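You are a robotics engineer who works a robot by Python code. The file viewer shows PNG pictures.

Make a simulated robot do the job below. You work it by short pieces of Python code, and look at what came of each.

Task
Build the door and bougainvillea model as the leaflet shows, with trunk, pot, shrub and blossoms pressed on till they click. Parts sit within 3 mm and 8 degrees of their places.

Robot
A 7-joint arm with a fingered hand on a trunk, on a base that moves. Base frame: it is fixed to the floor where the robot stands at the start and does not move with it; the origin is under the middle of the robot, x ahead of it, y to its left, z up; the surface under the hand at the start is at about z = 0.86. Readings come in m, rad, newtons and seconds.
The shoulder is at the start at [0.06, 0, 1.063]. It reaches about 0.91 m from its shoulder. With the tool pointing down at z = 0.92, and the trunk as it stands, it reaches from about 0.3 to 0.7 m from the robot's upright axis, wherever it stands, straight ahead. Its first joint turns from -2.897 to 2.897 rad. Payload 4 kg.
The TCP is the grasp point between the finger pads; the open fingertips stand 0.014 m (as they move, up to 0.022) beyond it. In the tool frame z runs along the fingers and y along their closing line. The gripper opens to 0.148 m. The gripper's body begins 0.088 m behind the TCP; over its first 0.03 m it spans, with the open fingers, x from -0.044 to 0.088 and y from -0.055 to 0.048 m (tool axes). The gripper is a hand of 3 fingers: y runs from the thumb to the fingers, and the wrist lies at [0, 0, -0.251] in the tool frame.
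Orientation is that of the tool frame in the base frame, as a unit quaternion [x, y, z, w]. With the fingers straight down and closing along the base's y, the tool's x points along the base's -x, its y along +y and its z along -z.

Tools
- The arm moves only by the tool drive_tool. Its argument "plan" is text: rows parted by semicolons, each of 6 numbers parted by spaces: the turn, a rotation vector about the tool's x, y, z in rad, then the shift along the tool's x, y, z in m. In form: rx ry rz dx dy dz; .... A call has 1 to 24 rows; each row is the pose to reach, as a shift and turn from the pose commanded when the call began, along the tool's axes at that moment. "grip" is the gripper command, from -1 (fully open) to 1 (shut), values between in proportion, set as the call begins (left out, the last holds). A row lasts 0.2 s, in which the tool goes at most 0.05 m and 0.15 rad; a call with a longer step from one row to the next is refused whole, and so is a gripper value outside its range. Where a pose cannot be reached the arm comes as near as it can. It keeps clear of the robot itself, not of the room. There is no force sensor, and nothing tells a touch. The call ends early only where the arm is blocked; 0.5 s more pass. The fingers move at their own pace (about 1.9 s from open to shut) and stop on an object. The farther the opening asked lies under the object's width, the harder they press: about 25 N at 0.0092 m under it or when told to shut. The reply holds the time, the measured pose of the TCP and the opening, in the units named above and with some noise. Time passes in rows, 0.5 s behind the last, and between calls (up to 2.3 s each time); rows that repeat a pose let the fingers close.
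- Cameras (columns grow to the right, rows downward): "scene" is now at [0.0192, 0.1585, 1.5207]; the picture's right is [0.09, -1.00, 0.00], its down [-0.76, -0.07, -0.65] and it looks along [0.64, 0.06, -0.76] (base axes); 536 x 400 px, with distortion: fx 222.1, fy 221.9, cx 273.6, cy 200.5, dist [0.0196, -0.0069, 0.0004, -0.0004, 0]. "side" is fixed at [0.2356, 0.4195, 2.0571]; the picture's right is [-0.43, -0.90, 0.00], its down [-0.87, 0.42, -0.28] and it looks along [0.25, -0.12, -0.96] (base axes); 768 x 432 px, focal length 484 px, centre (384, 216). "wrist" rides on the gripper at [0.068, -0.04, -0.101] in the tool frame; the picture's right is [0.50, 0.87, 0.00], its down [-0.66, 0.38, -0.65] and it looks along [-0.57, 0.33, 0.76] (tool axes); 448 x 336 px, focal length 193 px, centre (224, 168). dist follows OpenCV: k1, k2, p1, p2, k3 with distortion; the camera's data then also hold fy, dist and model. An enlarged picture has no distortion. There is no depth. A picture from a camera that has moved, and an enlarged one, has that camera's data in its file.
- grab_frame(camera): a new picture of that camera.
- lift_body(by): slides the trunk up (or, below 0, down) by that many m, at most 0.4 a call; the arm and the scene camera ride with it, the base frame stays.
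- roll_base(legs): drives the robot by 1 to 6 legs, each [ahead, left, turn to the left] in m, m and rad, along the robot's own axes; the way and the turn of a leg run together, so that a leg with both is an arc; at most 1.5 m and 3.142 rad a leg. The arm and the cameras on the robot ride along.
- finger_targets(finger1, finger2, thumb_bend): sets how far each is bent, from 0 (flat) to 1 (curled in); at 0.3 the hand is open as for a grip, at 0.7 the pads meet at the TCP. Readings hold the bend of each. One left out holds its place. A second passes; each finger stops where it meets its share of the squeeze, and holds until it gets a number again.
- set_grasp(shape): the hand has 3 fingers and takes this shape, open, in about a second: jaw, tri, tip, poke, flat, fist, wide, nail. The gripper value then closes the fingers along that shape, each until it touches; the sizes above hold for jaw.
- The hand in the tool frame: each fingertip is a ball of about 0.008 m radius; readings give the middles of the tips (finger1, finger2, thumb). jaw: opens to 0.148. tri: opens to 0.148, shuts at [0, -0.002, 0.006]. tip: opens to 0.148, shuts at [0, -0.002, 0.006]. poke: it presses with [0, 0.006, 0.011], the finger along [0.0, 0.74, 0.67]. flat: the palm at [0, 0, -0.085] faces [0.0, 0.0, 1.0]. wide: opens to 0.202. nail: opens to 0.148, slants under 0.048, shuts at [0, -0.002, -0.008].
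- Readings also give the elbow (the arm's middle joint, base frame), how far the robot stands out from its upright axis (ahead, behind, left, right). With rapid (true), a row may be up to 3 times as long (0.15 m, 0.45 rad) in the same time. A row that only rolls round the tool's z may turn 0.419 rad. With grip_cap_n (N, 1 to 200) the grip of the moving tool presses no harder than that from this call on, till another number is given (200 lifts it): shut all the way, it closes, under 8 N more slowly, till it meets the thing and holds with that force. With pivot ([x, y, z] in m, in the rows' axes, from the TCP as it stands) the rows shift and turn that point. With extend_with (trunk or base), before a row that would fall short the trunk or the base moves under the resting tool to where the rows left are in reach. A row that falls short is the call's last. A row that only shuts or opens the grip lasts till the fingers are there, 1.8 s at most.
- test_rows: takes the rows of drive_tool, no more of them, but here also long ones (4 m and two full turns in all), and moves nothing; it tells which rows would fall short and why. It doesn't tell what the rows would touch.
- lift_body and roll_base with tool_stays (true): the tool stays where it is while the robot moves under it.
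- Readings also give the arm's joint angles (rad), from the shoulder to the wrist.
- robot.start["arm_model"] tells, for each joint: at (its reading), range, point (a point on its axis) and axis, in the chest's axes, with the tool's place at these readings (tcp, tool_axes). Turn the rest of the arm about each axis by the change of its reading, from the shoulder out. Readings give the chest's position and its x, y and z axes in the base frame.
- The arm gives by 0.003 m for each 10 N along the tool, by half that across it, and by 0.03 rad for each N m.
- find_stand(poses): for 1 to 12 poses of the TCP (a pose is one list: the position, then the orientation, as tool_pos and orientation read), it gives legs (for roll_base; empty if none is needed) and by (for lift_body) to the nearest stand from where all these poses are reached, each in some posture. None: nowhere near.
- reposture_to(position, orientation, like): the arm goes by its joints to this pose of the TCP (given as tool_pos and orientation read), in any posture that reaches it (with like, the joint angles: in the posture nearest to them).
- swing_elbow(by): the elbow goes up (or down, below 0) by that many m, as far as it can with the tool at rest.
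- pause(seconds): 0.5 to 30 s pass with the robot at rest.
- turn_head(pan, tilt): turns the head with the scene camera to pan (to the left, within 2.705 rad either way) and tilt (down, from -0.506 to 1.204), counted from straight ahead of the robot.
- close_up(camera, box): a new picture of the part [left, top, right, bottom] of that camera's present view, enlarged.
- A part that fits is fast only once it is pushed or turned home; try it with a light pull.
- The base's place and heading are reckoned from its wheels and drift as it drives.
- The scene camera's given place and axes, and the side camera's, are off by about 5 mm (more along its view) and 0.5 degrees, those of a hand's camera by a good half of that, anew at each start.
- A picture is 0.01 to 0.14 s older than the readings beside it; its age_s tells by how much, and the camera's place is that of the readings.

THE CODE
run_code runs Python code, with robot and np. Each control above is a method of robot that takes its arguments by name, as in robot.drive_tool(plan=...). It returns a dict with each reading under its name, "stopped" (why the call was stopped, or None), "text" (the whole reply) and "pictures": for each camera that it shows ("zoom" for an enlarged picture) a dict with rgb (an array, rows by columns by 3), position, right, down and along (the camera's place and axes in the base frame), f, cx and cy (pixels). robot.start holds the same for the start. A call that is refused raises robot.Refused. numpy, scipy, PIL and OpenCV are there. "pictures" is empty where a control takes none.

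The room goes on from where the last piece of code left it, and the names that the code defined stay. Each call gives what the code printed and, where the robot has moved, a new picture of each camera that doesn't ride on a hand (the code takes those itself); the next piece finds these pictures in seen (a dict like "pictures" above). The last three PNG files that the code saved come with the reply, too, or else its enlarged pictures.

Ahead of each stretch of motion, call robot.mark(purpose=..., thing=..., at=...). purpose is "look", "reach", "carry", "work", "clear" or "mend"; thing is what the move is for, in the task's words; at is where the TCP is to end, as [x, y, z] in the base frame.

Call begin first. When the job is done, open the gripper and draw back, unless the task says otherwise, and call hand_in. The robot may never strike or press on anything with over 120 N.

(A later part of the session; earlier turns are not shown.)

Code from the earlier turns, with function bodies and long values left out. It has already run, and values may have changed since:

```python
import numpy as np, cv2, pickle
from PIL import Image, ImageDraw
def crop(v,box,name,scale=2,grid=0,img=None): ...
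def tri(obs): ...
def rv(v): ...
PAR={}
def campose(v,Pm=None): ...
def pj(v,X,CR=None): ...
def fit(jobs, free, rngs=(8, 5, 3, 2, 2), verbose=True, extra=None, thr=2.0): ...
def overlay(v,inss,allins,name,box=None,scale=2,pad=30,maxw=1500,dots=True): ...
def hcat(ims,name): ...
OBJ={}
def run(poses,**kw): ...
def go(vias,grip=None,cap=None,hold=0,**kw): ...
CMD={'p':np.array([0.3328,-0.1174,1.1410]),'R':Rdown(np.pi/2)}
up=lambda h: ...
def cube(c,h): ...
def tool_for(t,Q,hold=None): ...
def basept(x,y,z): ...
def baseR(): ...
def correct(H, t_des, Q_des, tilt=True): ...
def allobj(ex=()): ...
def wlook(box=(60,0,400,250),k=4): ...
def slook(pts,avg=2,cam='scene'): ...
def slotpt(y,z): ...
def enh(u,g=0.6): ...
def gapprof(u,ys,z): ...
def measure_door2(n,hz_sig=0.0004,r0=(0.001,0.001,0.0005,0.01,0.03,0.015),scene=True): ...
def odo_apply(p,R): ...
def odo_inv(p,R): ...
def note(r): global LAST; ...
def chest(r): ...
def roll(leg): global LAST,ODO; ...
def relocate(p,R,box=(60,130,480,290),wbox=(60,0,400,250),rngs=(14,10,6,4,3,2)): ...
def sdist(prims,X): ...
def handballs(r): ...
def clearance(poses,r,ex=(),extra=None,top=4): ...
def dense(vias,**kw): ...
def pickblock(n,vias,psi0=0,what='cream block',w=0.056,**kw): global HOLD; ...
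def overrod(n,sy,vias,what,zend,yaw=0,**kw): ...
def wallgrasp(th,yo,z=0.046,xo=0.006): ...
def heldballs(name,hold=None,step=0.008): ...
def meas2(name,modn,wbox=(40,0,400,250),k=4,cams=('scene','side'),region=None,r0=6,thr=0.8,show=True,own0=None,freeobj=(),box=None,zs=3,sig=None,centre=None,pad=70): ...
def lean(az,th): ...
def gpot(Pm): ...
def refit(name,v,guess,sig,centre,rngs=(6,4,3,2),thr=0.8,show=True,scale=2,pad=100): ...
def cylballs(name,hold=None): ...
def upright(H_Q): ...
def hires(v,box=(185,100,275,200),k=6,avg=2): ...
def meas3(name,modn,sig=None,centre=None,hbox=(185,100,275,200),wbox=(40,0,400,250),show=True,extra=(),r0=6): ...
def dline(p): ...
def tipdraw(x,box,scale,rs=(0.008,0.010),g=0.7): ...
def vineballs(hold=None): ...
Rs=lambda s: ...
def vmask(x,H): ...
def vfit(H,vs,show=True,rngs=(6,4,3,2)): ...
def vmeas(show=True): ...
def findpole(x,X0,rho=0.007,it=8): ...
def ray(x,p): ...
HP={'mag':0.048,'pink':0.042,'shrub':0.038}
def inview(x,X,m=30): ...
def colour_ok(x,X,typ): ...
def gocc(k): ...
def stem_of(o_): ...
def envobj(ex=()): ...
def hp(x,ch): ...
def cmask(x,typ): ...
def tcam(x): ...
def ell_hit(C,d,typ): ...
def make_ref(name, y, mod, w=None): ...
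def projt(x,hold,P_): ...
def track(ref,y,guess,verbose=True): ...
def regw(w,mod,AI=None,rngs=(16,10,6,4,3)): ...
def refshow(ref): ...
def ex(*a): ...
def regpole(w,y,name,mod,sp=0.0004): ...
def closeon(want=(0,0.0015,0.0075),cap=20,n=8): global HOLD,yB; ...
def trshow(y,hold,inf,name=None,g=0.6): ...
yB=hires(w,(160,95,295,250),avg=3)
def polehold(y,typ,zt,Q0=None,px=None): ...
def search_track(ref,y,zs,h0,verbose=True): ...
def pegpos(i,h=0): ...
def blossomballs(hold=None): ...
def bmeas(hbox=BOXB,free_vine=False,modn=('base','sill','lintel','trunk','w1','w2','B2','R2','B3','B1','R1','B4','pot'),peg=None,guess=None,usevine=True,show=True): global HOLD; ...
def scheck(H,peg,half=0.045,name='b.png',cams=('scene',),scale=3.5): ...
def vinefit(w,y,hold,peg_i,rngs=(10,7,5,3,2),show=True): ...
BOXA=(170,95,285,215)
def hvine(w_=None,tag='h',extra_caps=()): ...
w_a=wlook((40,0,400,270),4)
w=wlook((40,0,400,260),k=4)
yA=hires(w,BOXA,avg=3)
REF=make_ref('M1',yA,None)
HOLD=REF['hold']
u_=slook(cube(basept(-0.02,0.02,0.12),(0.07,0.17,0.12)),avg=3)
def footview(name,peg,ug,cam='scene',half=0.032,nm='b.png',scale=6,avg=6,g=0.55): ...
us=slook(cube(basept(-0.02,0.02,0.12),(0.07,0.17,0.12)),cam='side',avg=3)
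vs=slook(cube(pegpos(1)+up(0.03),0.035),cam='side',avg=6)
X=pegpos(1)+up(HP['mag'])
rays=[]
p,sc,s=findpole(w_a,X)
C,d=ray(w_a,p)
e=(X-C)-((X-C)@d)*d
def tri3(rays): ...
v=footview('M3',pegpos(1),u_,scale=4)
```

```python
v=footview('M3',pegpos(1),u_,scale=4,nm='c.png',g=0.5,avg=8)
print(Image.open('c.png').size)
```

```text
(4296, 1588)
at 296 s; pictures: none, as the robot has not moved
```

```python
def footview(name,peg,ug,cam='scene',nm='b.png',avg=6,g=0.5,half=0.02,dz=0.006):
    v=slook(cube(peg+up(dz),half),cam=cam,avg=avg);PAR[v['own']][:]=PAR[ug['own']]
    c=pj(v,np.array([peg+up(dz)]))[0];C,Rc=campose(v);s=v['f']/((peg-C)@Rc[:,2])*half;bx=[int(c[0]-s),int(c[1]-s),int(c[0]+s),int(c[1]+s)];scale=800/(bx[2]-bx[0])
    im=Image.fromarray(enh(v,g)).crop(bx).resize((800,int((bx[3]-bx[1])*scale)),Image.BICUBIC);raw=im.copy();d=ImageDraw.Draw(im);a=np.linspace(0,2*np.pi,30)
    X=np.r_[np.c_[0.009*np.cos(a),0.009*np.sin(a),0*a],[[0,0,HP[OBJ[name]['type']]]]]+peg
    for x_,y_ in (pj(v,X)-bx[:2]+.5)*scale-.5: d.ellipse([x_-1.5,y_-1.5,x_+1.5,y_+1.5],fill=(0,255,255))
    hcat([raw,im],nm);return v
v=footview('M3',pegpos(1),u_)
```

```text
at 296 s; pictures: b.png
```

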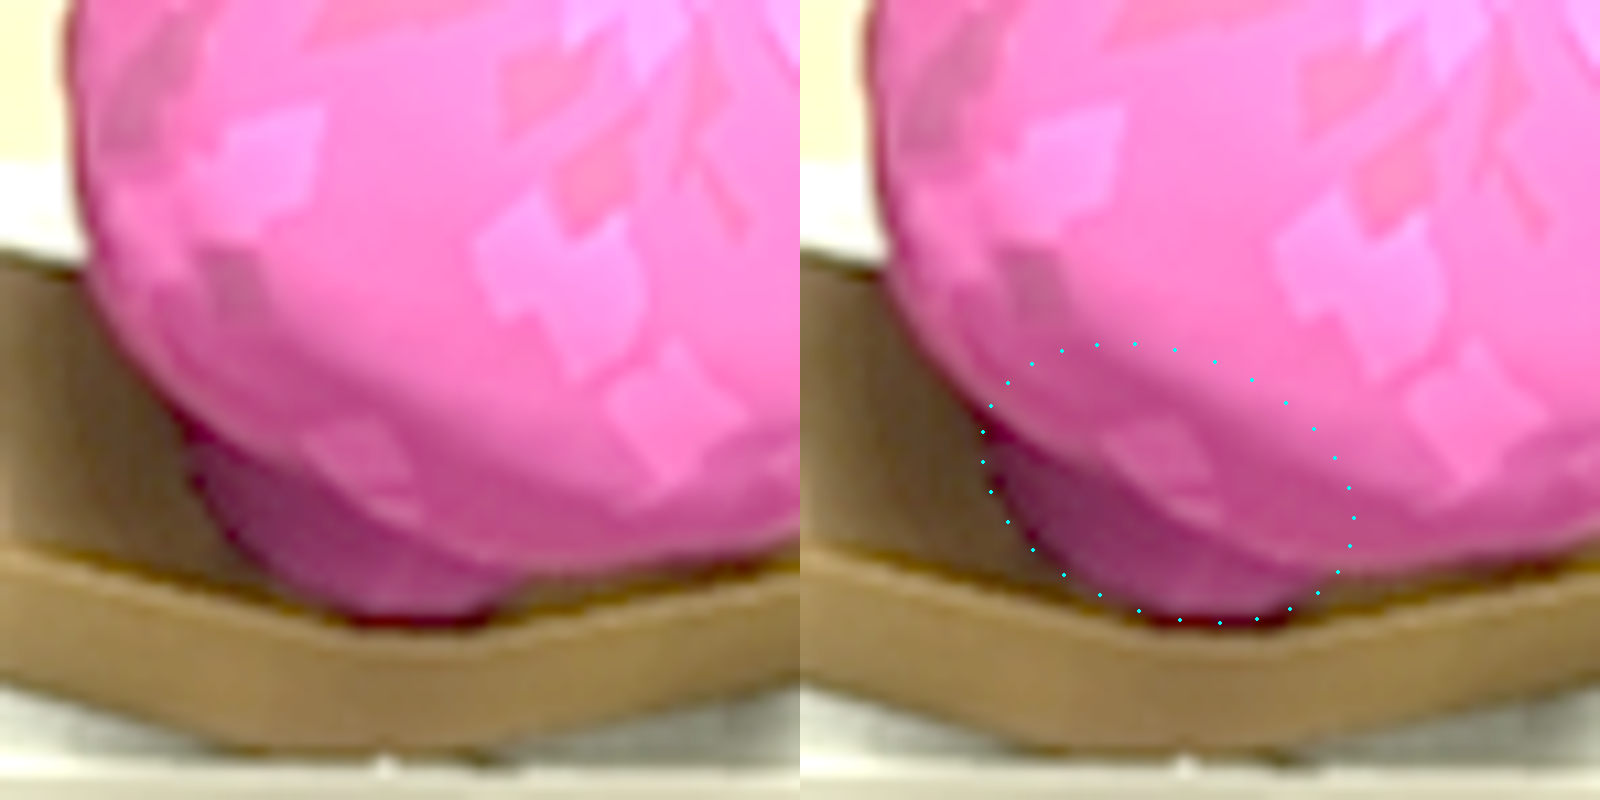

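```python
print(HP);HP['mag']=0.0495
regpole(w,yA,'M1',envobj()); REF=make_ref('M1',yA,None); HOLD=REF['hold']
print(np.round(HOLD[0]*1e3,2),np.round((HOLD[0]+HOLD[1]@up(0.0281))*1e3,2),len(REF['P']))
vh=slook(cube(OBJ['M1']['pose'](PAR)[0]+up(0.025),0.04),avg=6);PAR[vh['own']][:]=PAR[u_['own']]
overlay(dict(vh,rgb=enh(vh,0.7)),[OBJ['M1']],[OBJ['M1']],'b.png',scale=4,maxw=1200)
```

```text
{'mag': 0.048, 'pink': 0.042, 'shrub': 0.038}
pole only [ 1.16 -0.88  0.29  0.05  0.04  0.  ] prior [ 0.24  0.2  -0.16]
W191/base 37/40 med0.36; W191/sill 21/27 med0.45; W191/B2 4/6 med0.95; W191/w1 11/19 med0.91
with edges [ 1.33 -1.42 -0.1   0.72 -0.83  0.09] [0.17 0.26 0.3  1.31 1.63 1.05]
tool-cmd [ 2.57 -1.41 -2.18]
pole score 0.1 off [-0.04  0.21  0.  ]
[ 1.09 -0.39 38.32] [ 0.96 -0.28 10.22] 227
at 296 s; pictures: b.png
```

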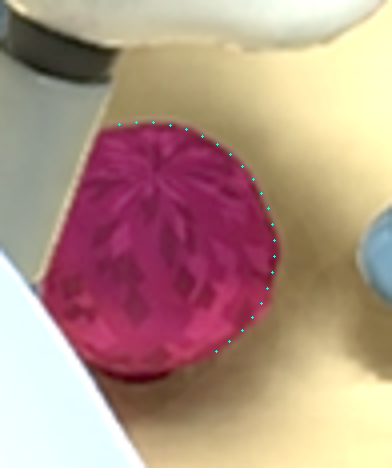

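```python
inf=closeon(want=(0.0003,0.0008,0.0105),cap=5,n=2)
trshow(yB,HOLD,inf).save('a.png')
```

```text
t 297.1 pos [0.571  0.3649 0.9062] err mm [ 1.8 -0.9 -0.8] mrad [-5.8 -5.9 -5.3] w 0.0553 r [37.4 35.9 34.6] tz [5.7 5.6 5. ] stop None
track 182 / 227 med 0.2 foot [ 1.12 -0.14 39.42] centre [ 1.07 -0.01 11.3 ] axis [-0.002  0.005 -1.   ]
at 297 s; pictures: scene, side, a.png
```

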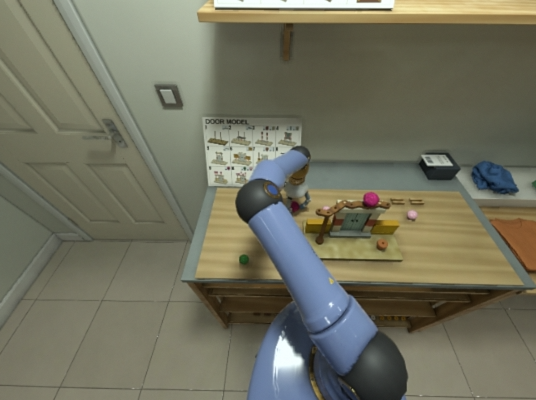

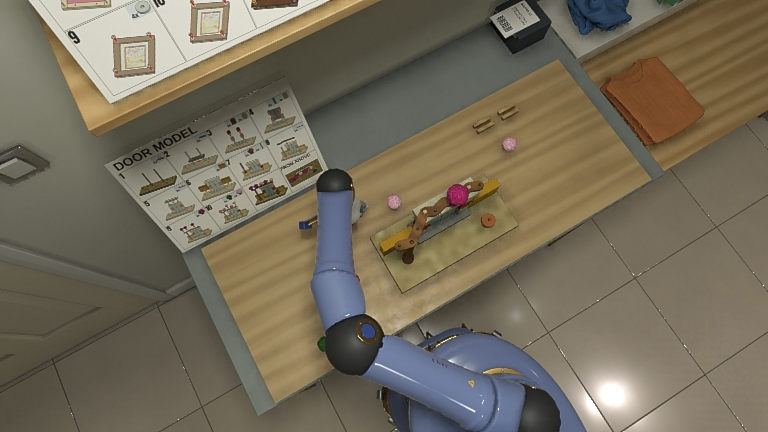

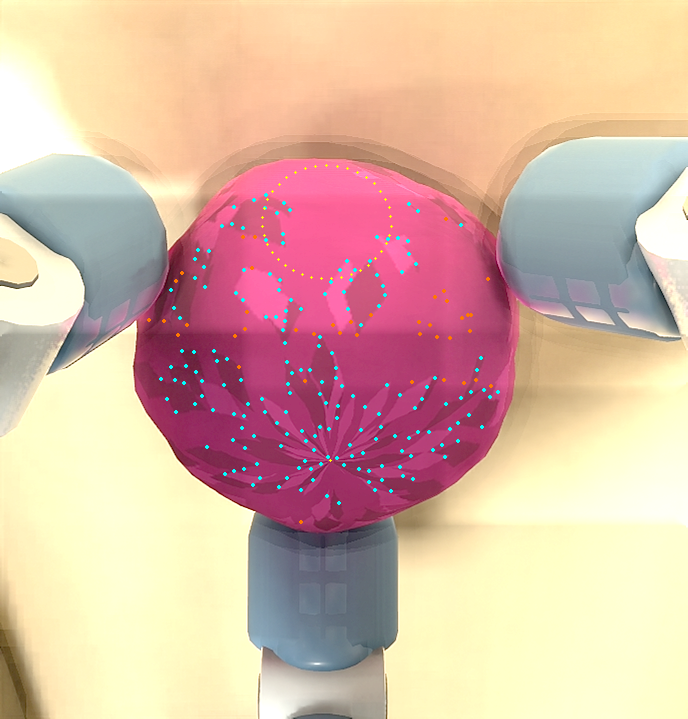

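```python
def retrack(box=BOXA,guess=None):
    global HOLD
    w=wlook(box,k=6);y=hires(w,box,avg=2);HOLD,inf=track(REF,y,guess or HOLD);print('tips r',np.round(np.hypot(*np.array(w['tips'])[:,:2].T)*1e3,1),'z',np.round(np.array(w['tips'])[:,2]*1e3,1));trshow(y,HOLD,inf).save('a.png');return w,y
w,y=retrack()
```

```text
track 185 / 227 med 0.2 foot [ 1.12 -0.12 39.42] centre [ 1.07 -0.   11.3 ] axis [-0.002  0.004 -1.   ]
tips r [37.4 35.9 34.6] z [5.7 5.6 5. ]
at 297 s; pictures: a.png
```

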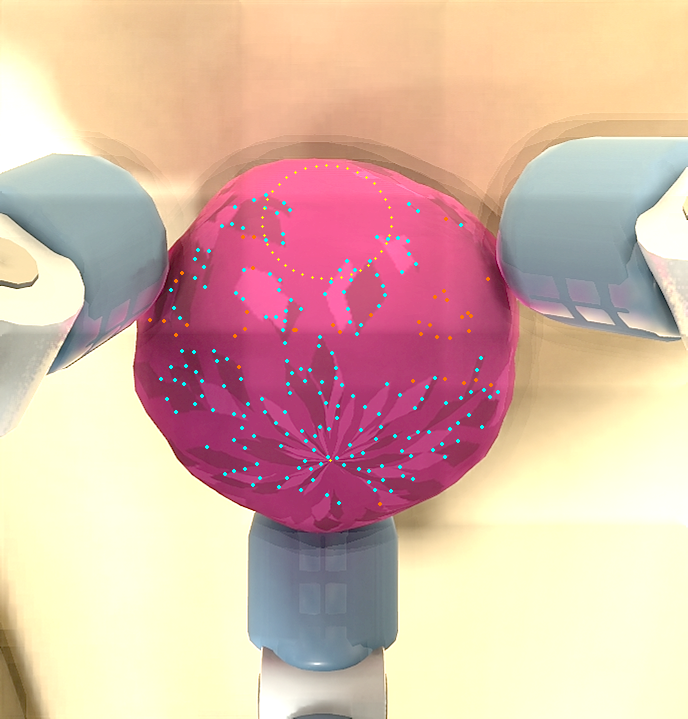

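```python
r=run([(CMD['p'].copy(),CMD['R'].copy())]*4,grip=1,grip_cap_n=5)
w,y=retrack()
```

```text
t 298.5 pos [0.5709 0.3648 0.9062] err mm [ 1.7 -1.  -0.8] mrad [-5.8 -5.9 -5.3] w 0.0418 r [28.6 27.5 27.8] tz [4.4 5.9 6.1] stop None
track 183 / 227 med 0.21 foot [ 1.71 -0.31 39.25] centre [ 1.19 -0.18 11.14] axis [-0.019  0.005 -1.   ]
tips r [28.6 27.5 27.8] z [4.4 5.9 6.1]
at 299 s; pictures: scene, side, a.png
```

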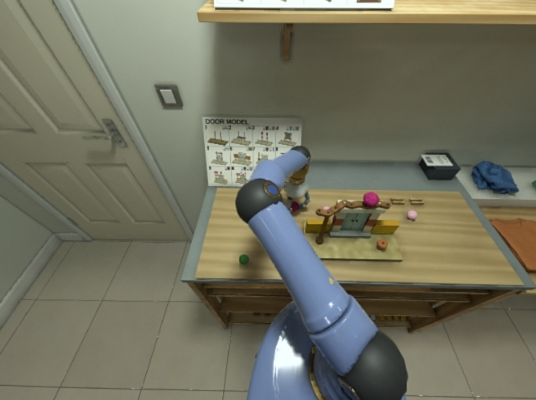

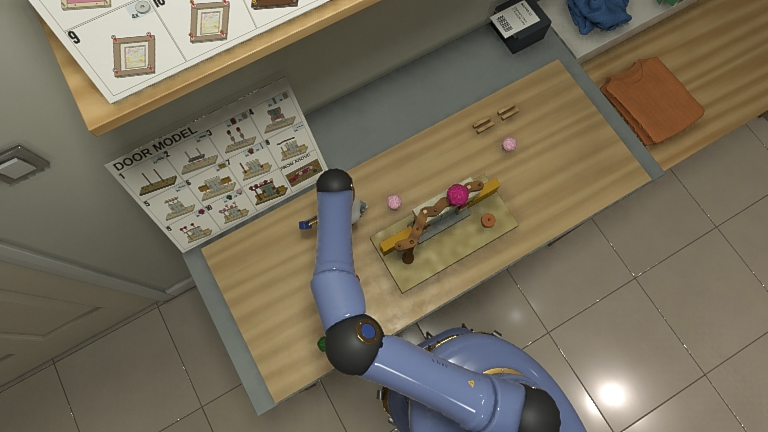

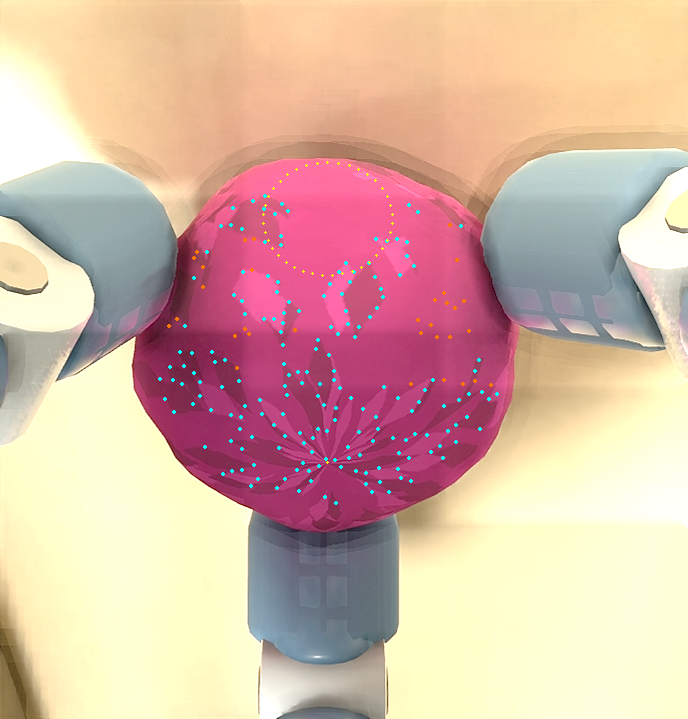

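```python
pk=pegpos(3,0.02);tp_,Rp_=tool_for(pk,upright(CMD['R']@HOLD[1]))
robot.mark(purpose="carry",thing="magenta blossom",at=[float(v) for v in tp_-up(0.02)])
c=CMD['p'].copy();R=CMD['R'].copy()
r=run([(c+up(0.004),R),(c+up(0.011),R)],grip=1,grip_cap_n=5)
w,y=retrack()
```

```text
t 299.4 pos [0.571  0.3662 0.9172] err mm [ 1.8  0.4 -0.8] mrad [-5.8 -5.9 -5.3] w 0.0419 r [27.5 27.5 27.8] tz [4.5 5.9 6.1] stop None
track 182 / 227 med 0.25 foot [ 1.7  -0.36 39.31] centre [ 1.32 -0.37 11.2 ] axis [-0.014 -0.001 -1.   ]
tips r [27.5 27.5 27.8] z [4.5 5.9 6.1]
at 299 s; pictures: scene, side, a.png
```

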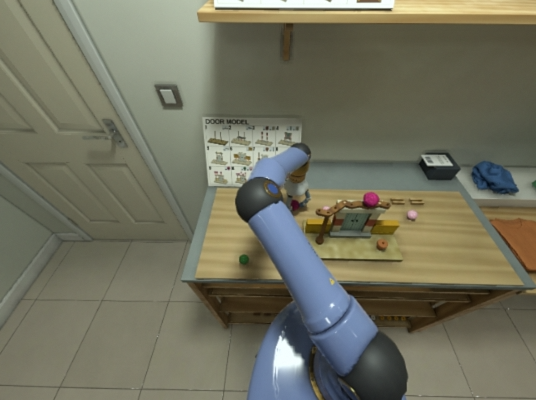

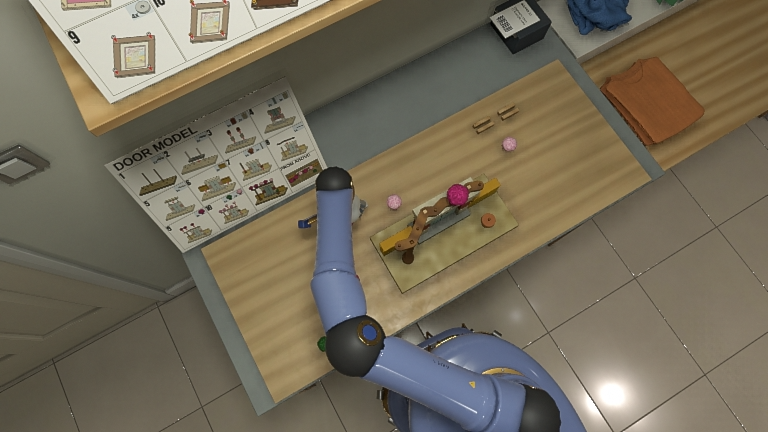

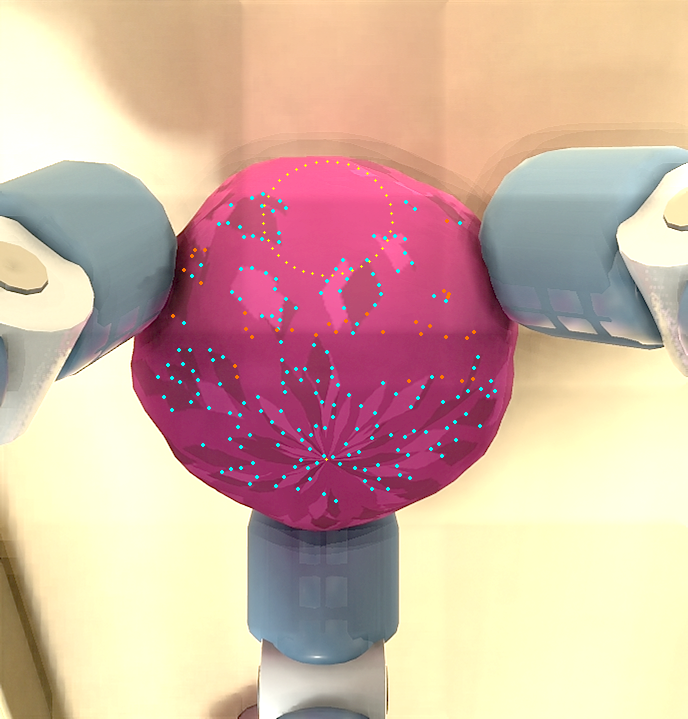

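```python
def hoverpose(peg,R,h,err=(0.0018,0,-0.0005),rerr=(-0.005,-0.004,0)):
    Rt=rv(np.array(rerr))@R
    t,Rn=tool_for(peg+up(h),upright(Rt@HOLD[1]))
    return t-np.array(err),rv(-np.array(rerr))@Rn
ch,Rh=hoverpose(pegpos(3),CMD['R'],0.016)
c=CMD['p'].copy()
vias=[(c+np.array([-0.005,-0.005,0.09]),R),(np.array([0.51,0.29,1.128]),Rh),(ch+np.array([0.004,0.003,0.012]),Rh),(ch,Rh)]
clearance(dense(vias),0.028,ex=('vinesolid','M1'),extra=blossomballs());print(ch)
r=go(vias,grip=1,cap=5)
H,w,y,Vv=bmeas(hbox=BOXA,peg=pegpos(3))
Vv,pg_=vinefit(w,y,HOLD,3,show=False)
scheck(H,pg_)
```

```text
clearance mm: [(8.7, 'vine', 40), (29.2, 'trunk', 40), (30.8, 'lintel', 40), (35.8, 'base', 40)]
[0.4397 0.2405 1.1187]
t 302.0 pos [0.4404 0.2419 1.1167] err mm [ 0.6  1.4 -2. ] mrad [-5.2 -6.5 -7.1] w 0.0415 r [27.5 26.5 27.8] tz [4.5 6.1 6.1] stop None
track 188 / 227 med 0.2 foot [ 1.76 -0.51 39.46] centre [ 1.24 -0.44 11.36] axis [-0.019  0.003 -1.   ]
own [ 0.08  0.67  0.69 -4.52 -2.52  1.43] sd [0.05 0.09 0.14] tool-cmd [ 0.69  1.28 -1.57]
foot - peg [-1.04  1.27 14.77] axis [  -1.7   -0.5 1000. ] tips low [37.9 37.1 36.6]
W209/vine 62/72 med0.37
vine [  0.34  -0.07 164.58] [-3.1 -1.8  1.9] foot - peg [-0.99  1.46 15.52]
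at 302 s; pictures: scene, side, a.png, b.png
```

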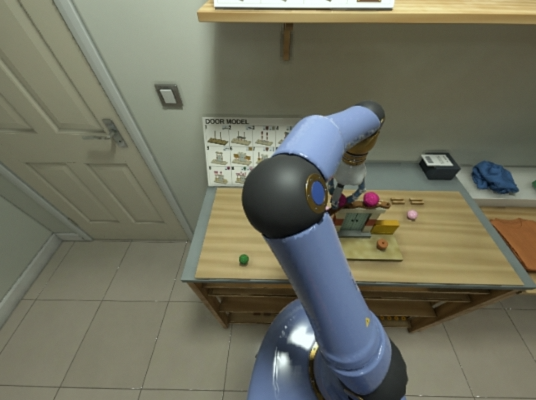

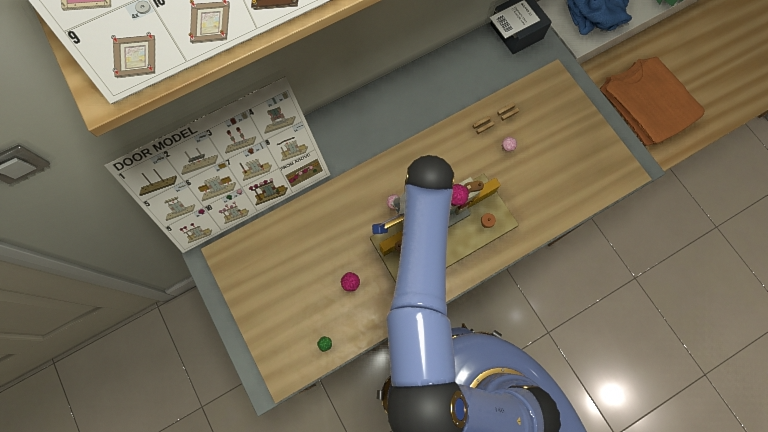

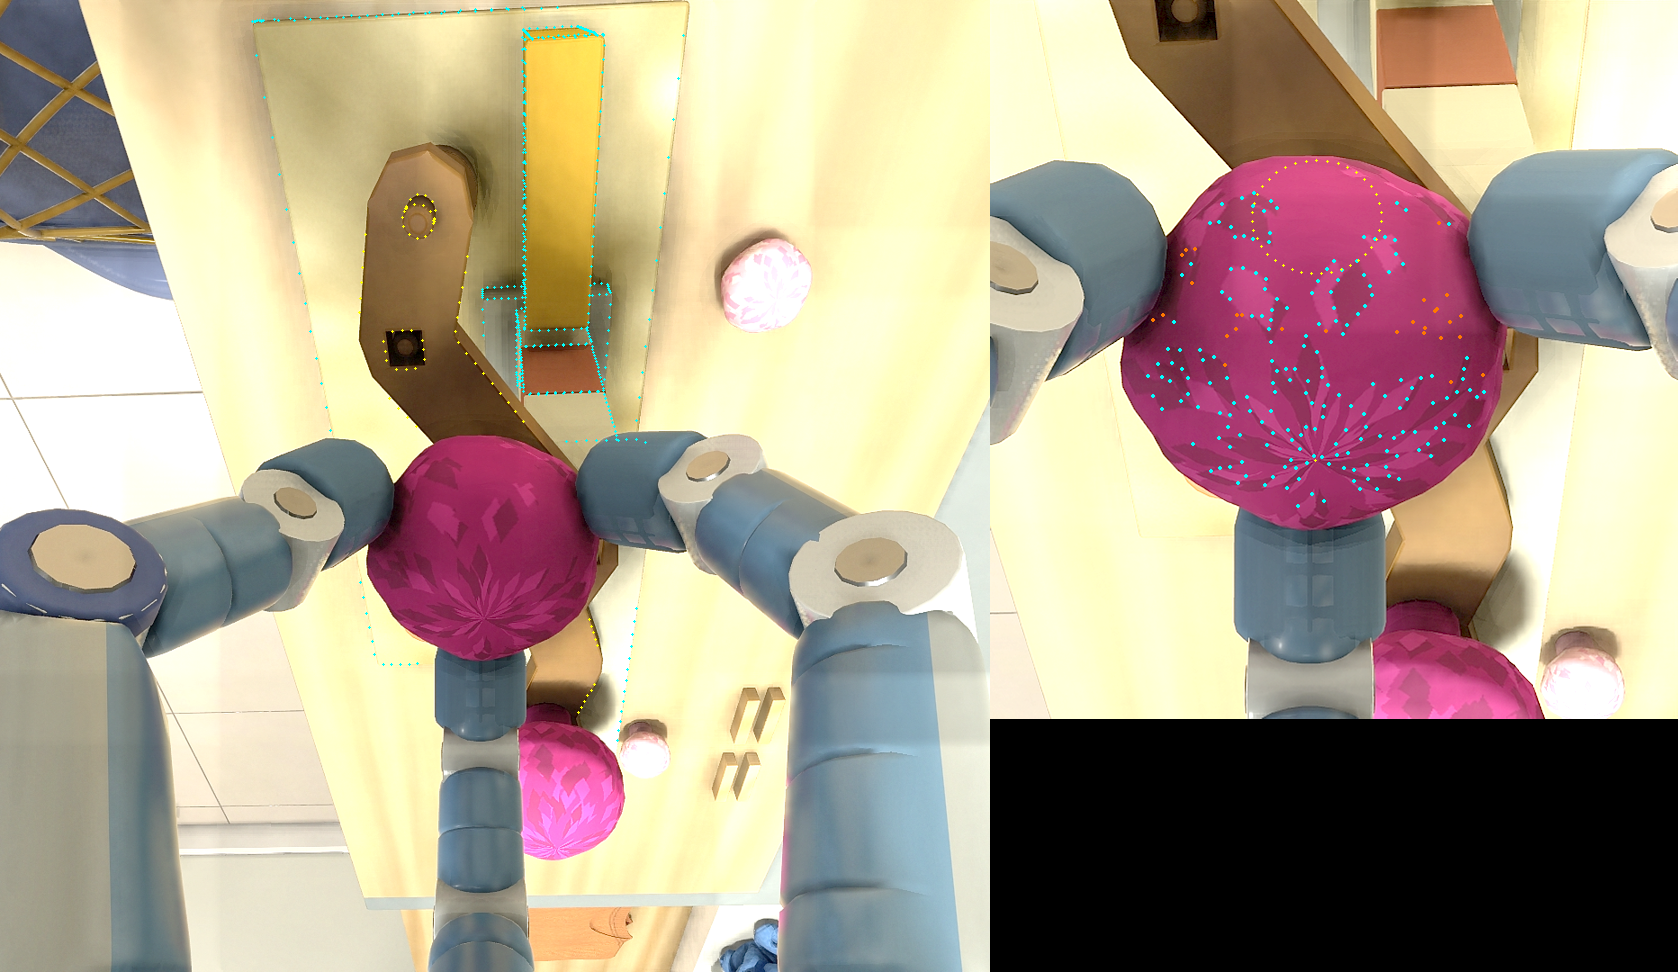

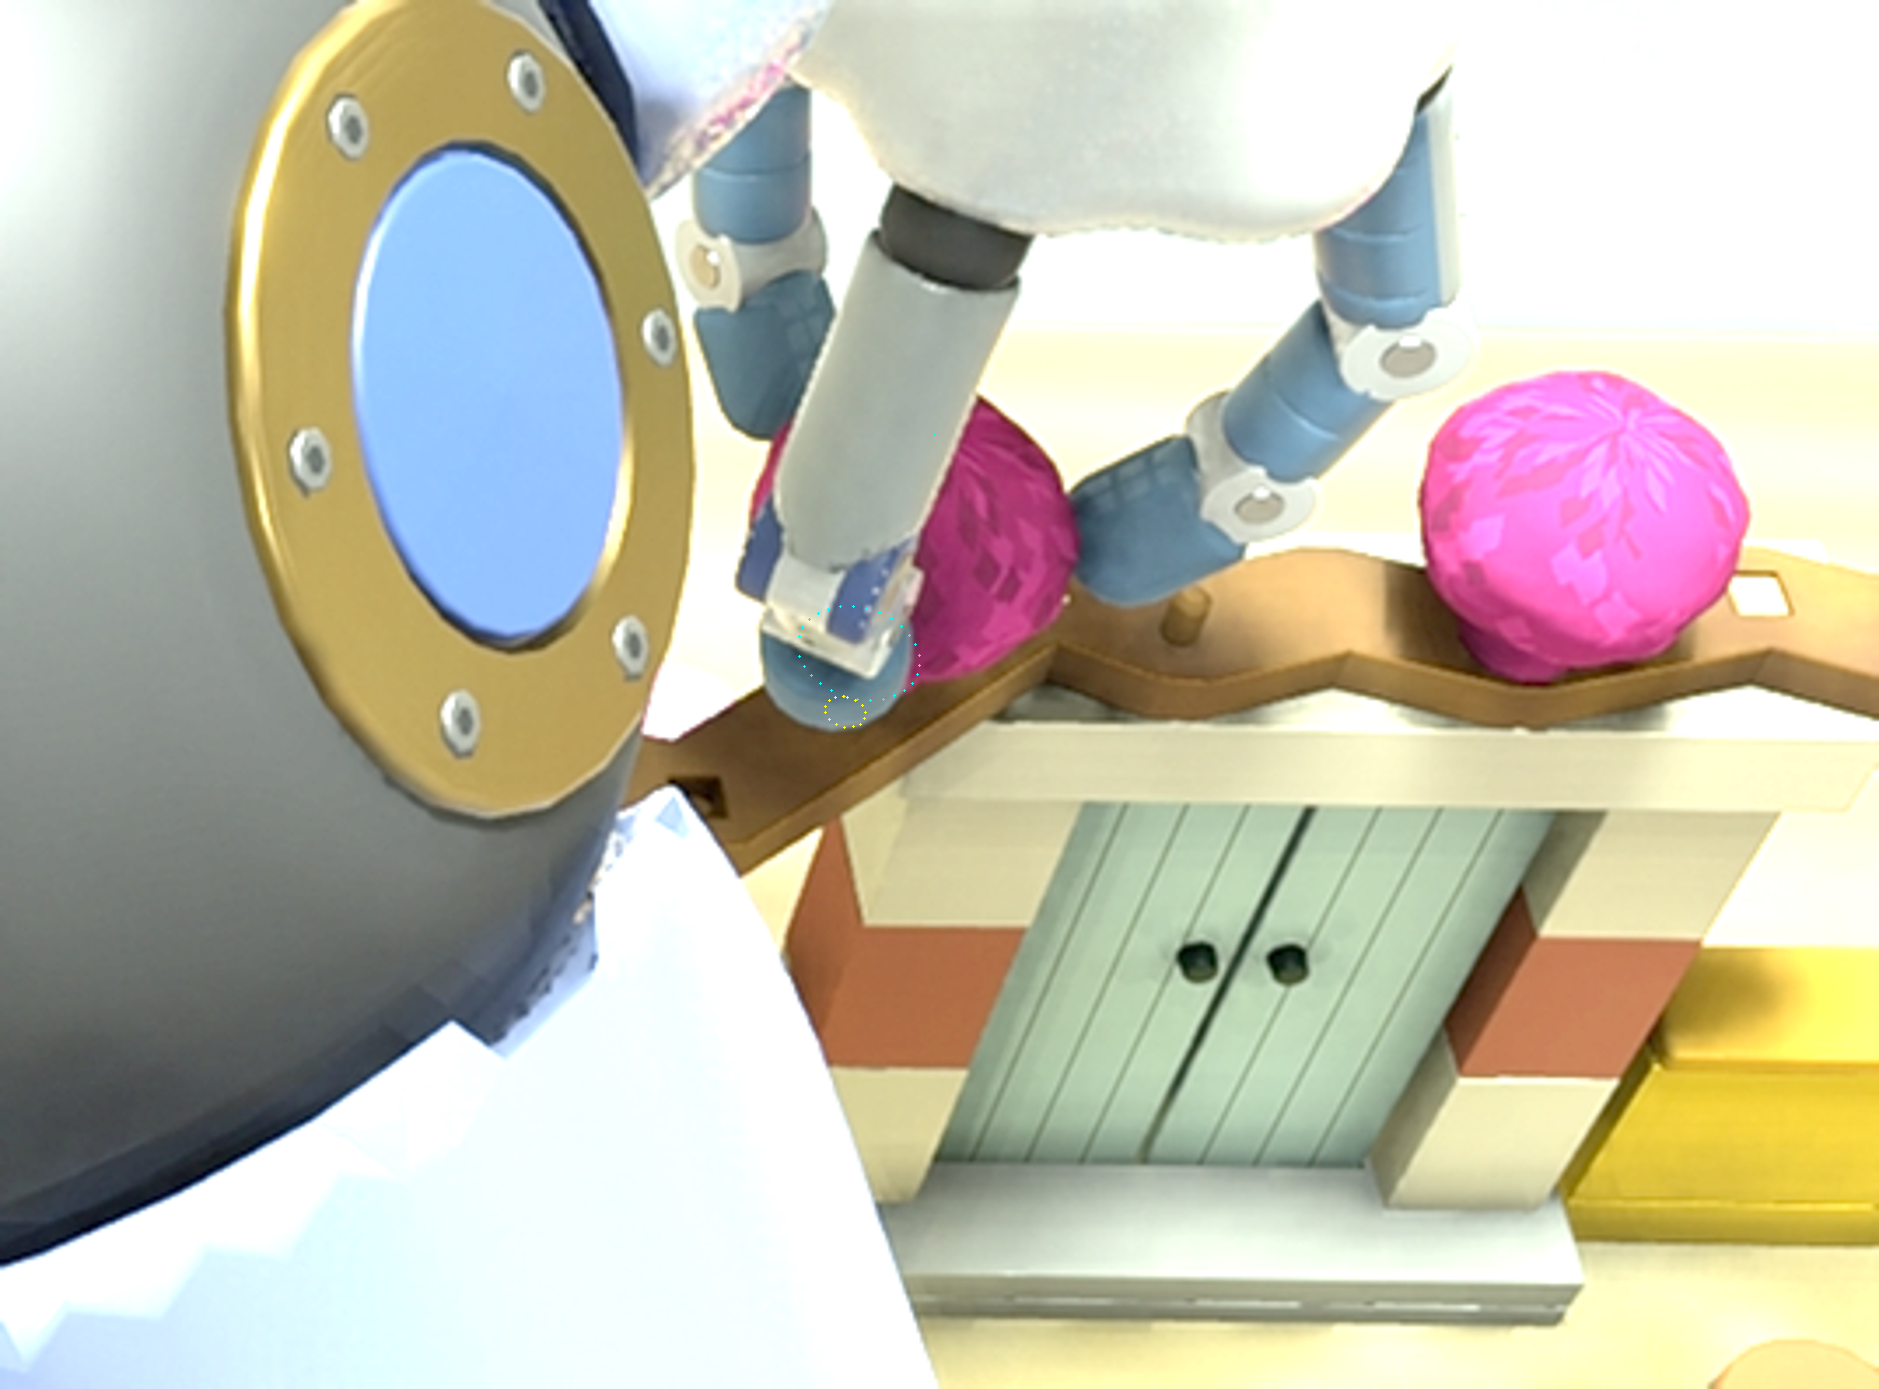

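```python
B=baseR()
def bstep(H,peg,hs,cap=5,bias=(0,0),tilt=True):
    t,Q=H['pose'](PAR);ps=[correct(H,peg+B@np.r_[bias,h],upright(Q),tilt=tilt) for h in hs]
    return run(ps,grip=1,grip_cap_n=cap)
r=bstep(H,pegpos(3),[0.0125,0.0105,0.0085])
H,w,y,Vv=bmeas(hbox=BOXA,peg=pegpos(3),show=False)
Vv,pg_=vinefit(w,y,HOLD,3,show=False)
```

```text
t 302.8 pos [0.442  0.2413 1.1124] err mm [ 1.   2.  -0.1] mrad [-4.6 -8.2 -7.1] w 0.0415 r [27.5 26.5 27.8] tz [4.5 6.1 6.1] stop None
track 189 / 227 med 0.21 foot [ 1.85 -0.59 39.43] centre [ 1.26 -0.46 11.32] axis [-0.021  0.005 -1.   ]
own [-0.57 -1.    0.72 -3.3  -1.69 -0.33] sd [0.05 0.09 0.13] tool-cmd [ 1.11  0.98 -1.06]
foot - peg [ 0.45 -0.15  9.05] axis [  -1.1   -4.7 1000. ] tips low [32.1 31.3 30.8]
W213/vine 64/73 med0.37
vine [  0.32  -0.08 164.68] [-2.  -1.1  1.5] foot - peg [0.48 0.05 9.58]
at 303 s; pictures: scene, side, 2711_zoom.png, 2712_zoom.png, 2713_zoom.png
```

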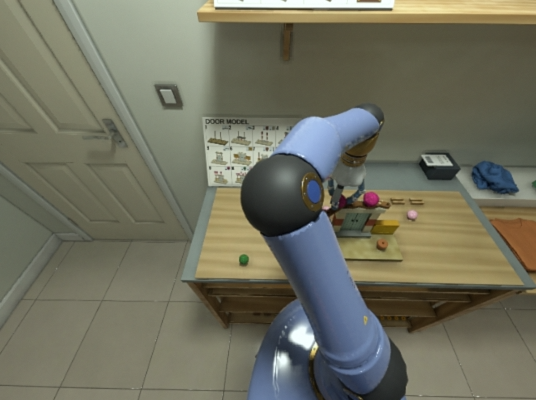

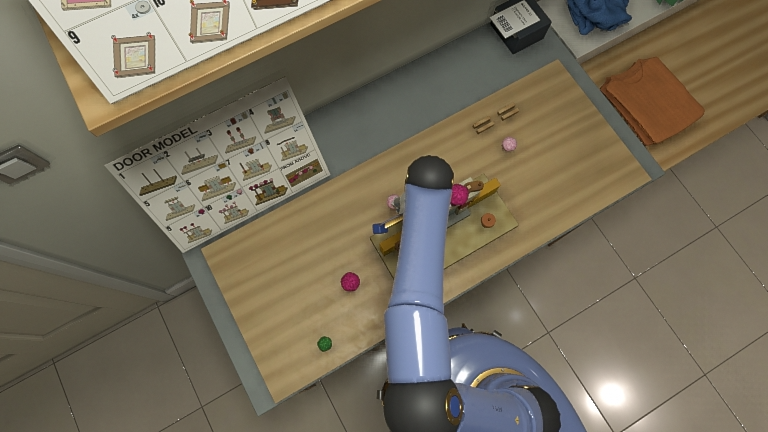

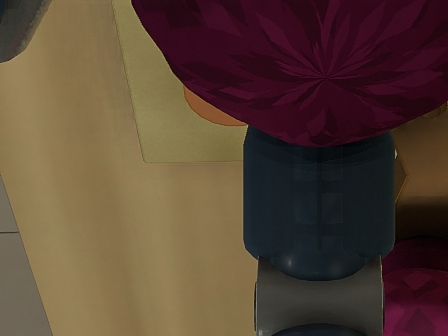

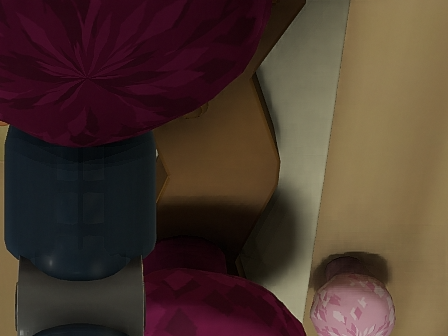

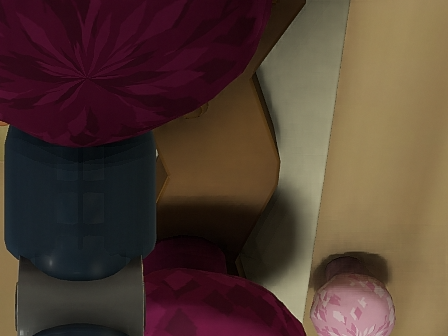

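```python
r=bstep(H,pegpos(3),[0.0065,0.004,0.002,0.0006])
H,w,y,Vv=bmeas(hbox=BOXA,peg=pegpos(3))
Vv,pg_=vinefit(w,y,HOLD,3,show=False)
```

```text
t 304.1 pos [0.4409 0.2411 1.1029] err mm [ 0.4  1.5 -1.1] mrad [ 0.1 -8.9 -7. ] w 0.0415 r [27.5 26.5 27.8] tz [4.5 6.1 6.1] stop None
track 187 / 227 med 0.19 foot [ 1.78 -0.5  39.25] centre [ 1.27 -0.45 11.14] axis [-0.018  0.002 -1.   ]
own [-0.15 -0.61  0.43 -3.98 -1.16  0.83] sd [0.05 0.1  0.11] tool-cmd [ 1.26  1.36 -1.13]
foot - peg [0.24 0.38 0.72] axis [  -1.6    1.1 1000. ] tips low [23.6 22.9 22.3]
W215/vine 75/81 med0.37
vine [  0.41  -0.46 164.41] [-3.  -0.4  3.3] foot - peg [0.33 1.   1.59]
at 304 s; pictures: scene, side, a.png
```

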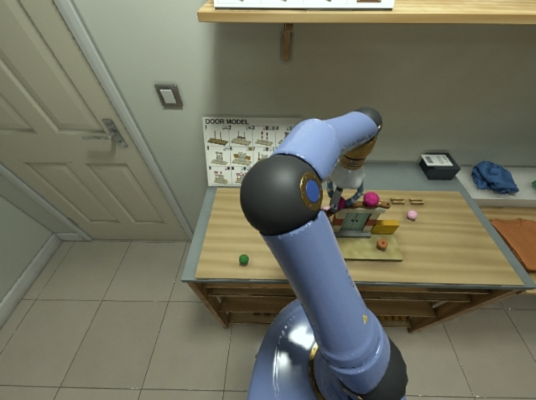

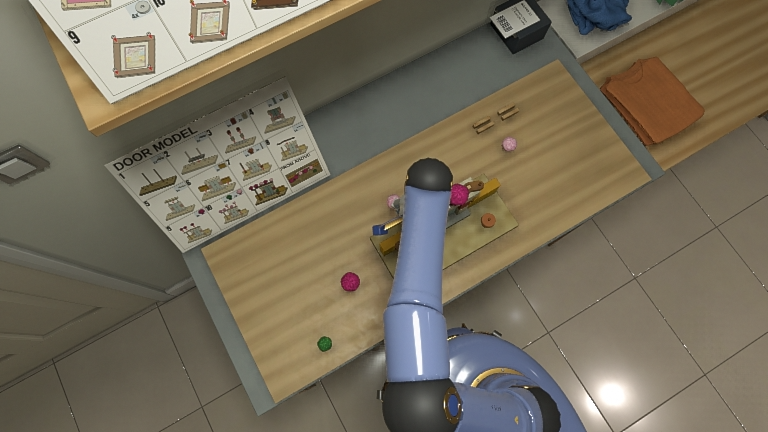

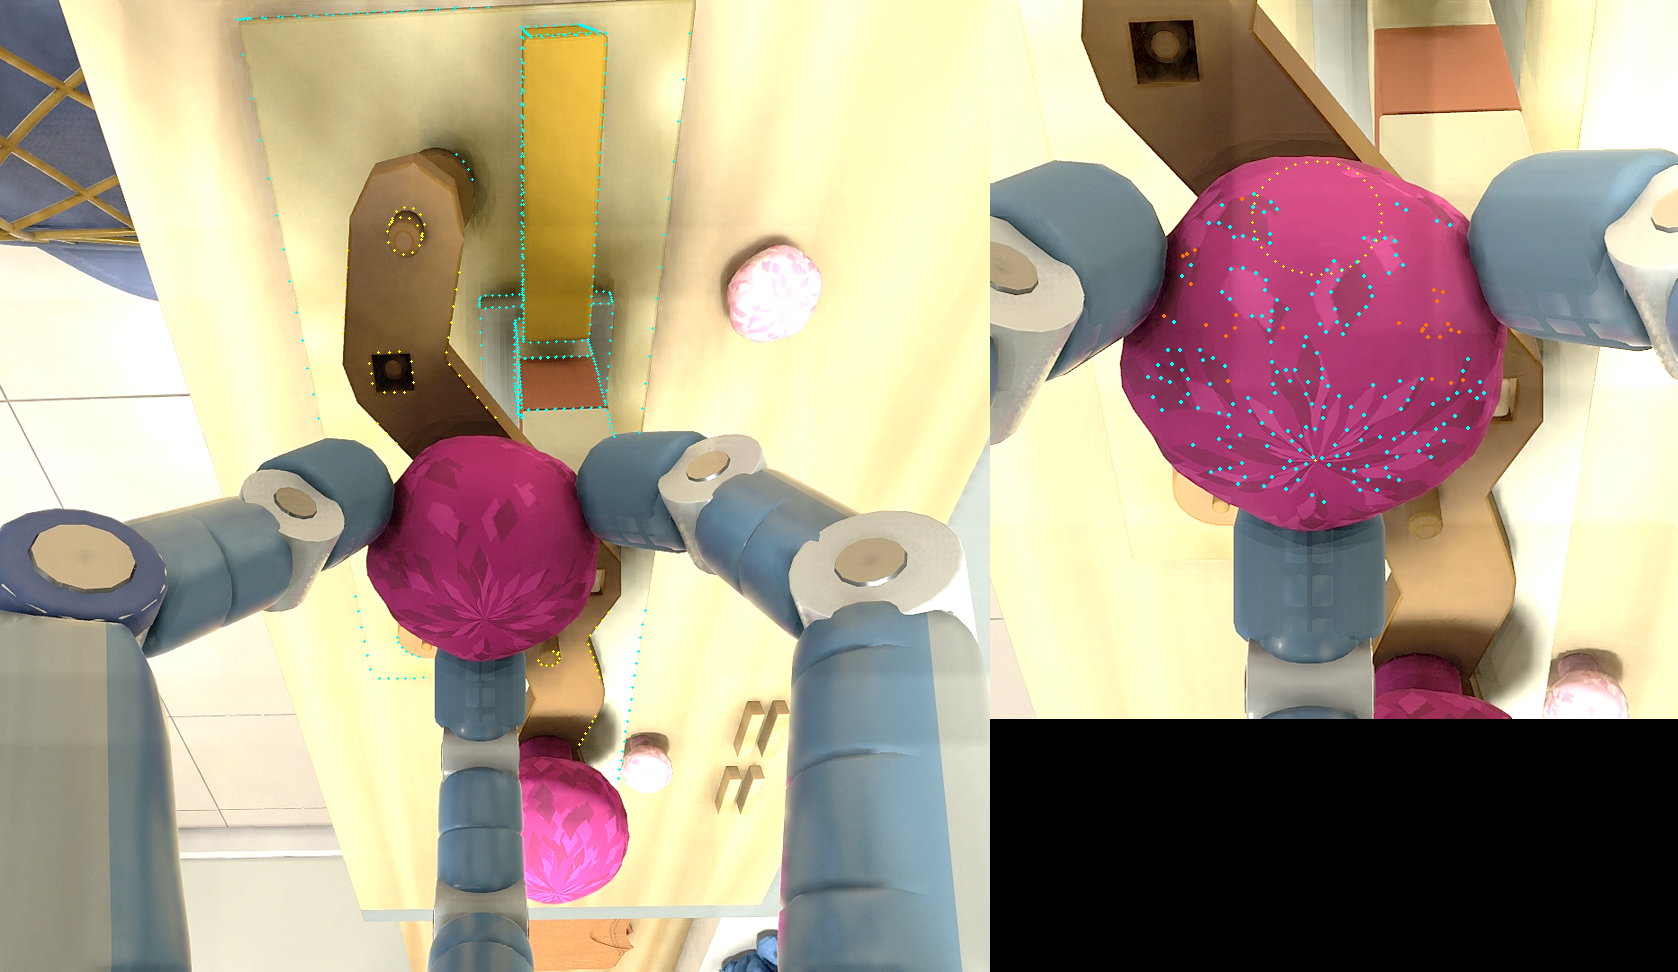

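```python
cs=CMD['p']-up(0.0007);R0=CMD['R'].copy()
robot.mark(purpose="work",thing="magenta blossom (press till it clicks)",at=[float(v) for v in cs])
r=run([(cs+up(z),R0) for z in(-0.0005,-0.0016,-0.0028,-0.004)],grip=1,grip_cap_n=7)
H,w,y,Vv=bmeas(hbox=BOXA,peg=pegpos(3))
Vv,pg_=vinefit(w,y,HOLD,3,show=False)
```

```text
t 305.0 pos [0.4421 0.2411 1.1014] err mm [1.6 1.5 2.1] mrad [ 0.1 -8.9 -7. ] w 0.0413 r [27.5 27.9 27.3] tz [4.5 5.2 6.4] stop None
track 184 / 227 med 0.19 foot [ 1.75 -0.64 38.57] centre [ 1.39 -0.48 10.46] axis [-0.013  0.006 -1.   ]
own [ 0.97 -0.31 -0.74 -5.58 -1.07 -0.26] sd [0.05 0.09 0.1 ] tool-cmd [1.17 1.48 2.11]
foot - peg [ 0.03  0.55 -0.07] axis [   4.6    4.  1000. ] tips low [22.1 22.3 20.5]
W217/vine 72/82 med0.37
vine [  0.29  -0.32 164.67] [-3.   0.2  1.9] foot - peg [0.1  0.99 0.53]
at 305 s; pictures: scene, side, a.png
```

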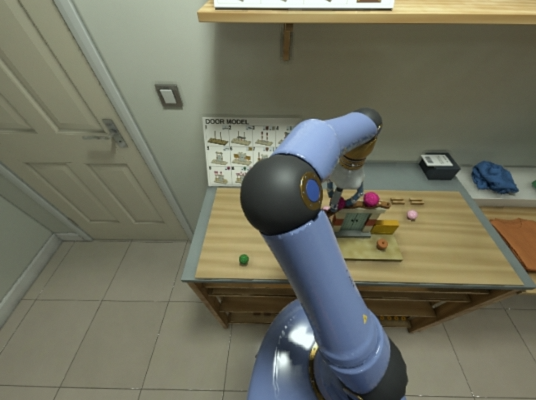

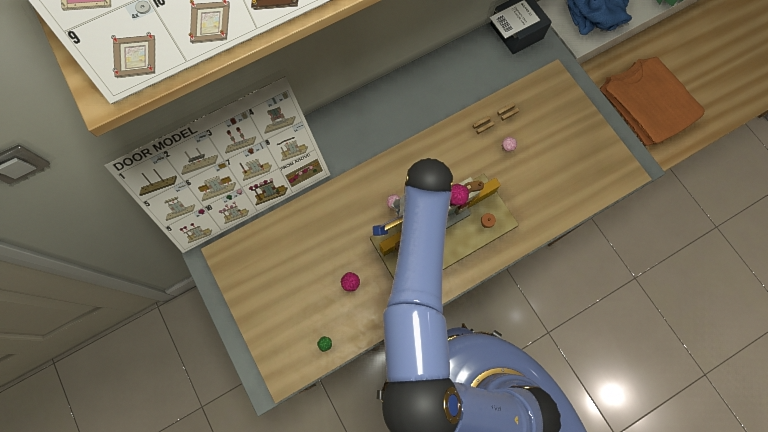

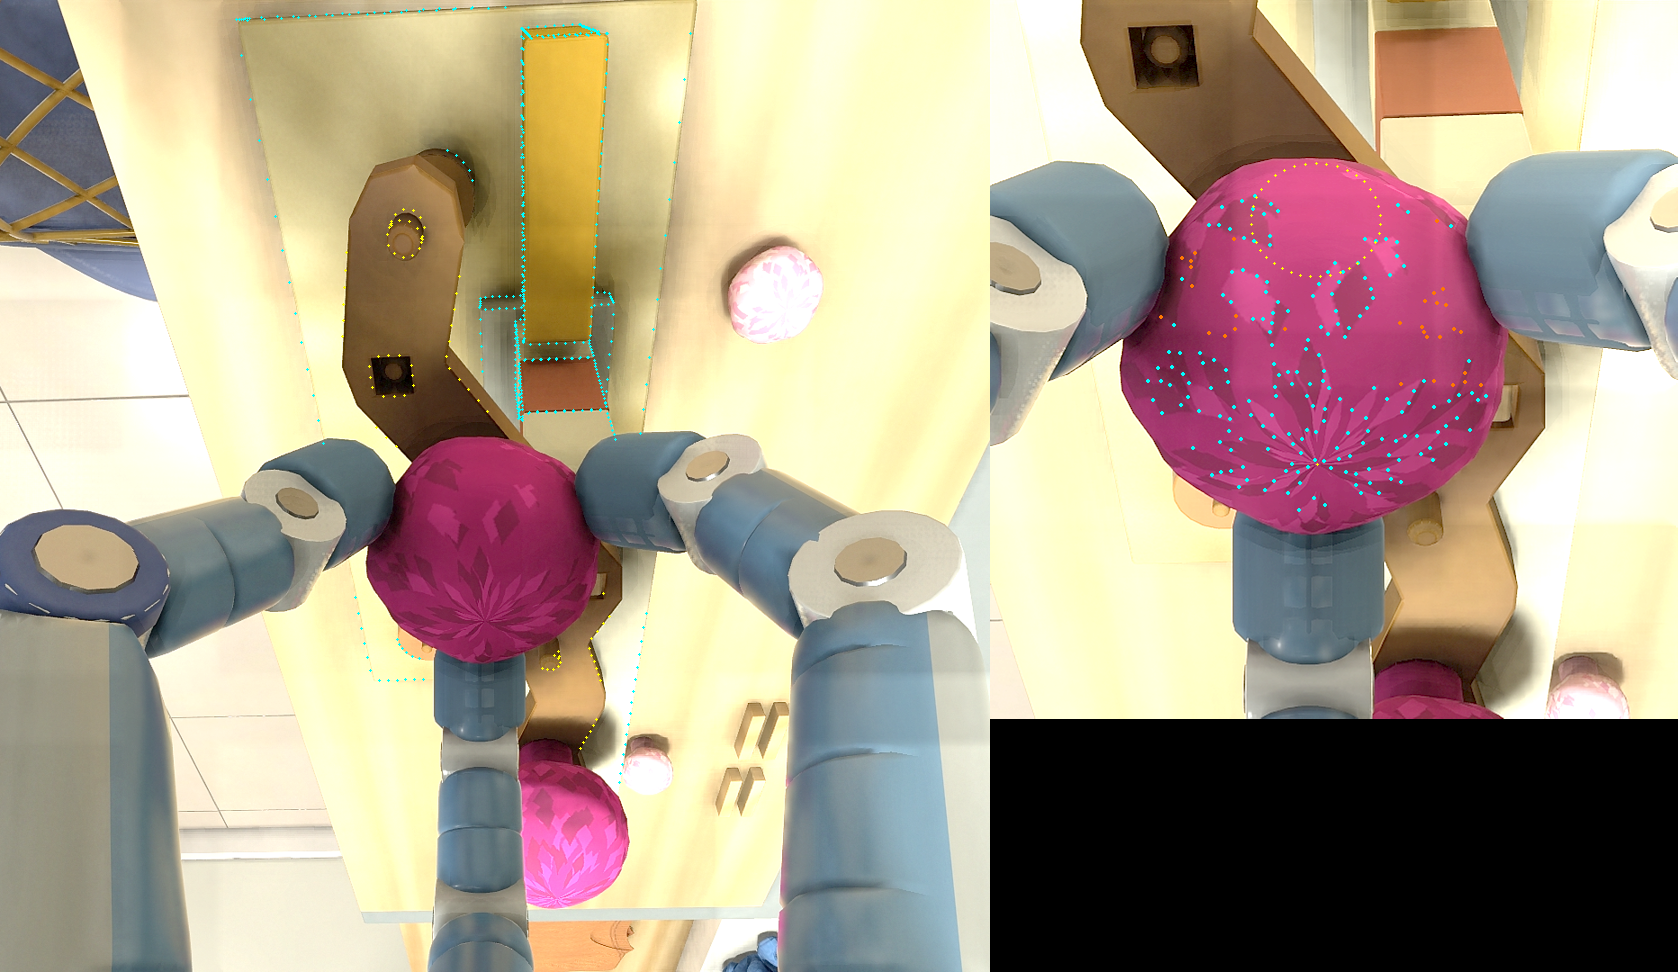

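```python
wp,yp=w,y
robot.mark(purpose="work",thing="magenta blossom (light pull)",at=[float(v) for v in cs+up(0.002)])
r=run([(cs+up(z),R0) for z in(-0.001,0.001,0.0022)],grip=1,grip_cap_n=5)
H,w,y,Vv=bmeas(hbox=BOXA,peg=pegpos(3),free_vine=True,show=False)
Vv,pg_=vinefit(w,y,HOLD,3,show=False)
def cmp2(w1,w2,box,nm='a.png',s=2):
    a=Image.fromarray(enh(w1,0.7)).crop(box);b=Image.fromarray(enh(w2,0.7)).crop(box);sz=(int(a.width*s),int(a.height*s))
    A,Bb=np.array(a.convert('L').resize(sz,Image.BICUBIC)),np.array(b.convert('L').resize(sz,Image.BICUBIC))
    hcat([Image.fromarray(np.dstack([A,Bb,Bb]))],nm)
cmp2(wp,w,(450,100,1000,1000),s=1.5)
```

```text
t 305.6 pos [0.4412 0.2412 1.1038] err mm [ 0.6  1.6 -1.7] mrad [-6.4 -5.9 -5.3] w 0.0405 r [28.7 27.5 28. ] tz [5.6 5.2 5.7] stop None
track 180 / 227 med 0.22 foot [ 1.91 -0.88 39.98] centre [ 1.41 -0.63 11.88] axis [-0.018  0.009 -1.   ]
own [-0.29 -0.64 -0.23 -3.   -1.06 -0.8 ] sd [0.13 0.15 0.15] tool-cmd [ 1.09  0.94 -2.19]
foot - peg [-0.26  0.12  0.42] axis [   5.7    1.3 1000. ] tips low [22.9 24.3 23.1]
vine [  0.95  -0.44 163.51] [11.7 -9.1  9.2] sd [0.18 0.22 0.3  1.33 5.79 7.74]
W219/vine 77/84 med0.35
vine [  0.11  -0.75 164.78] [-1.  -0.1  3.2] foot - peg [0.12 1.04 0.72]
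at 306 s; pictures: scene, side, a.png
```

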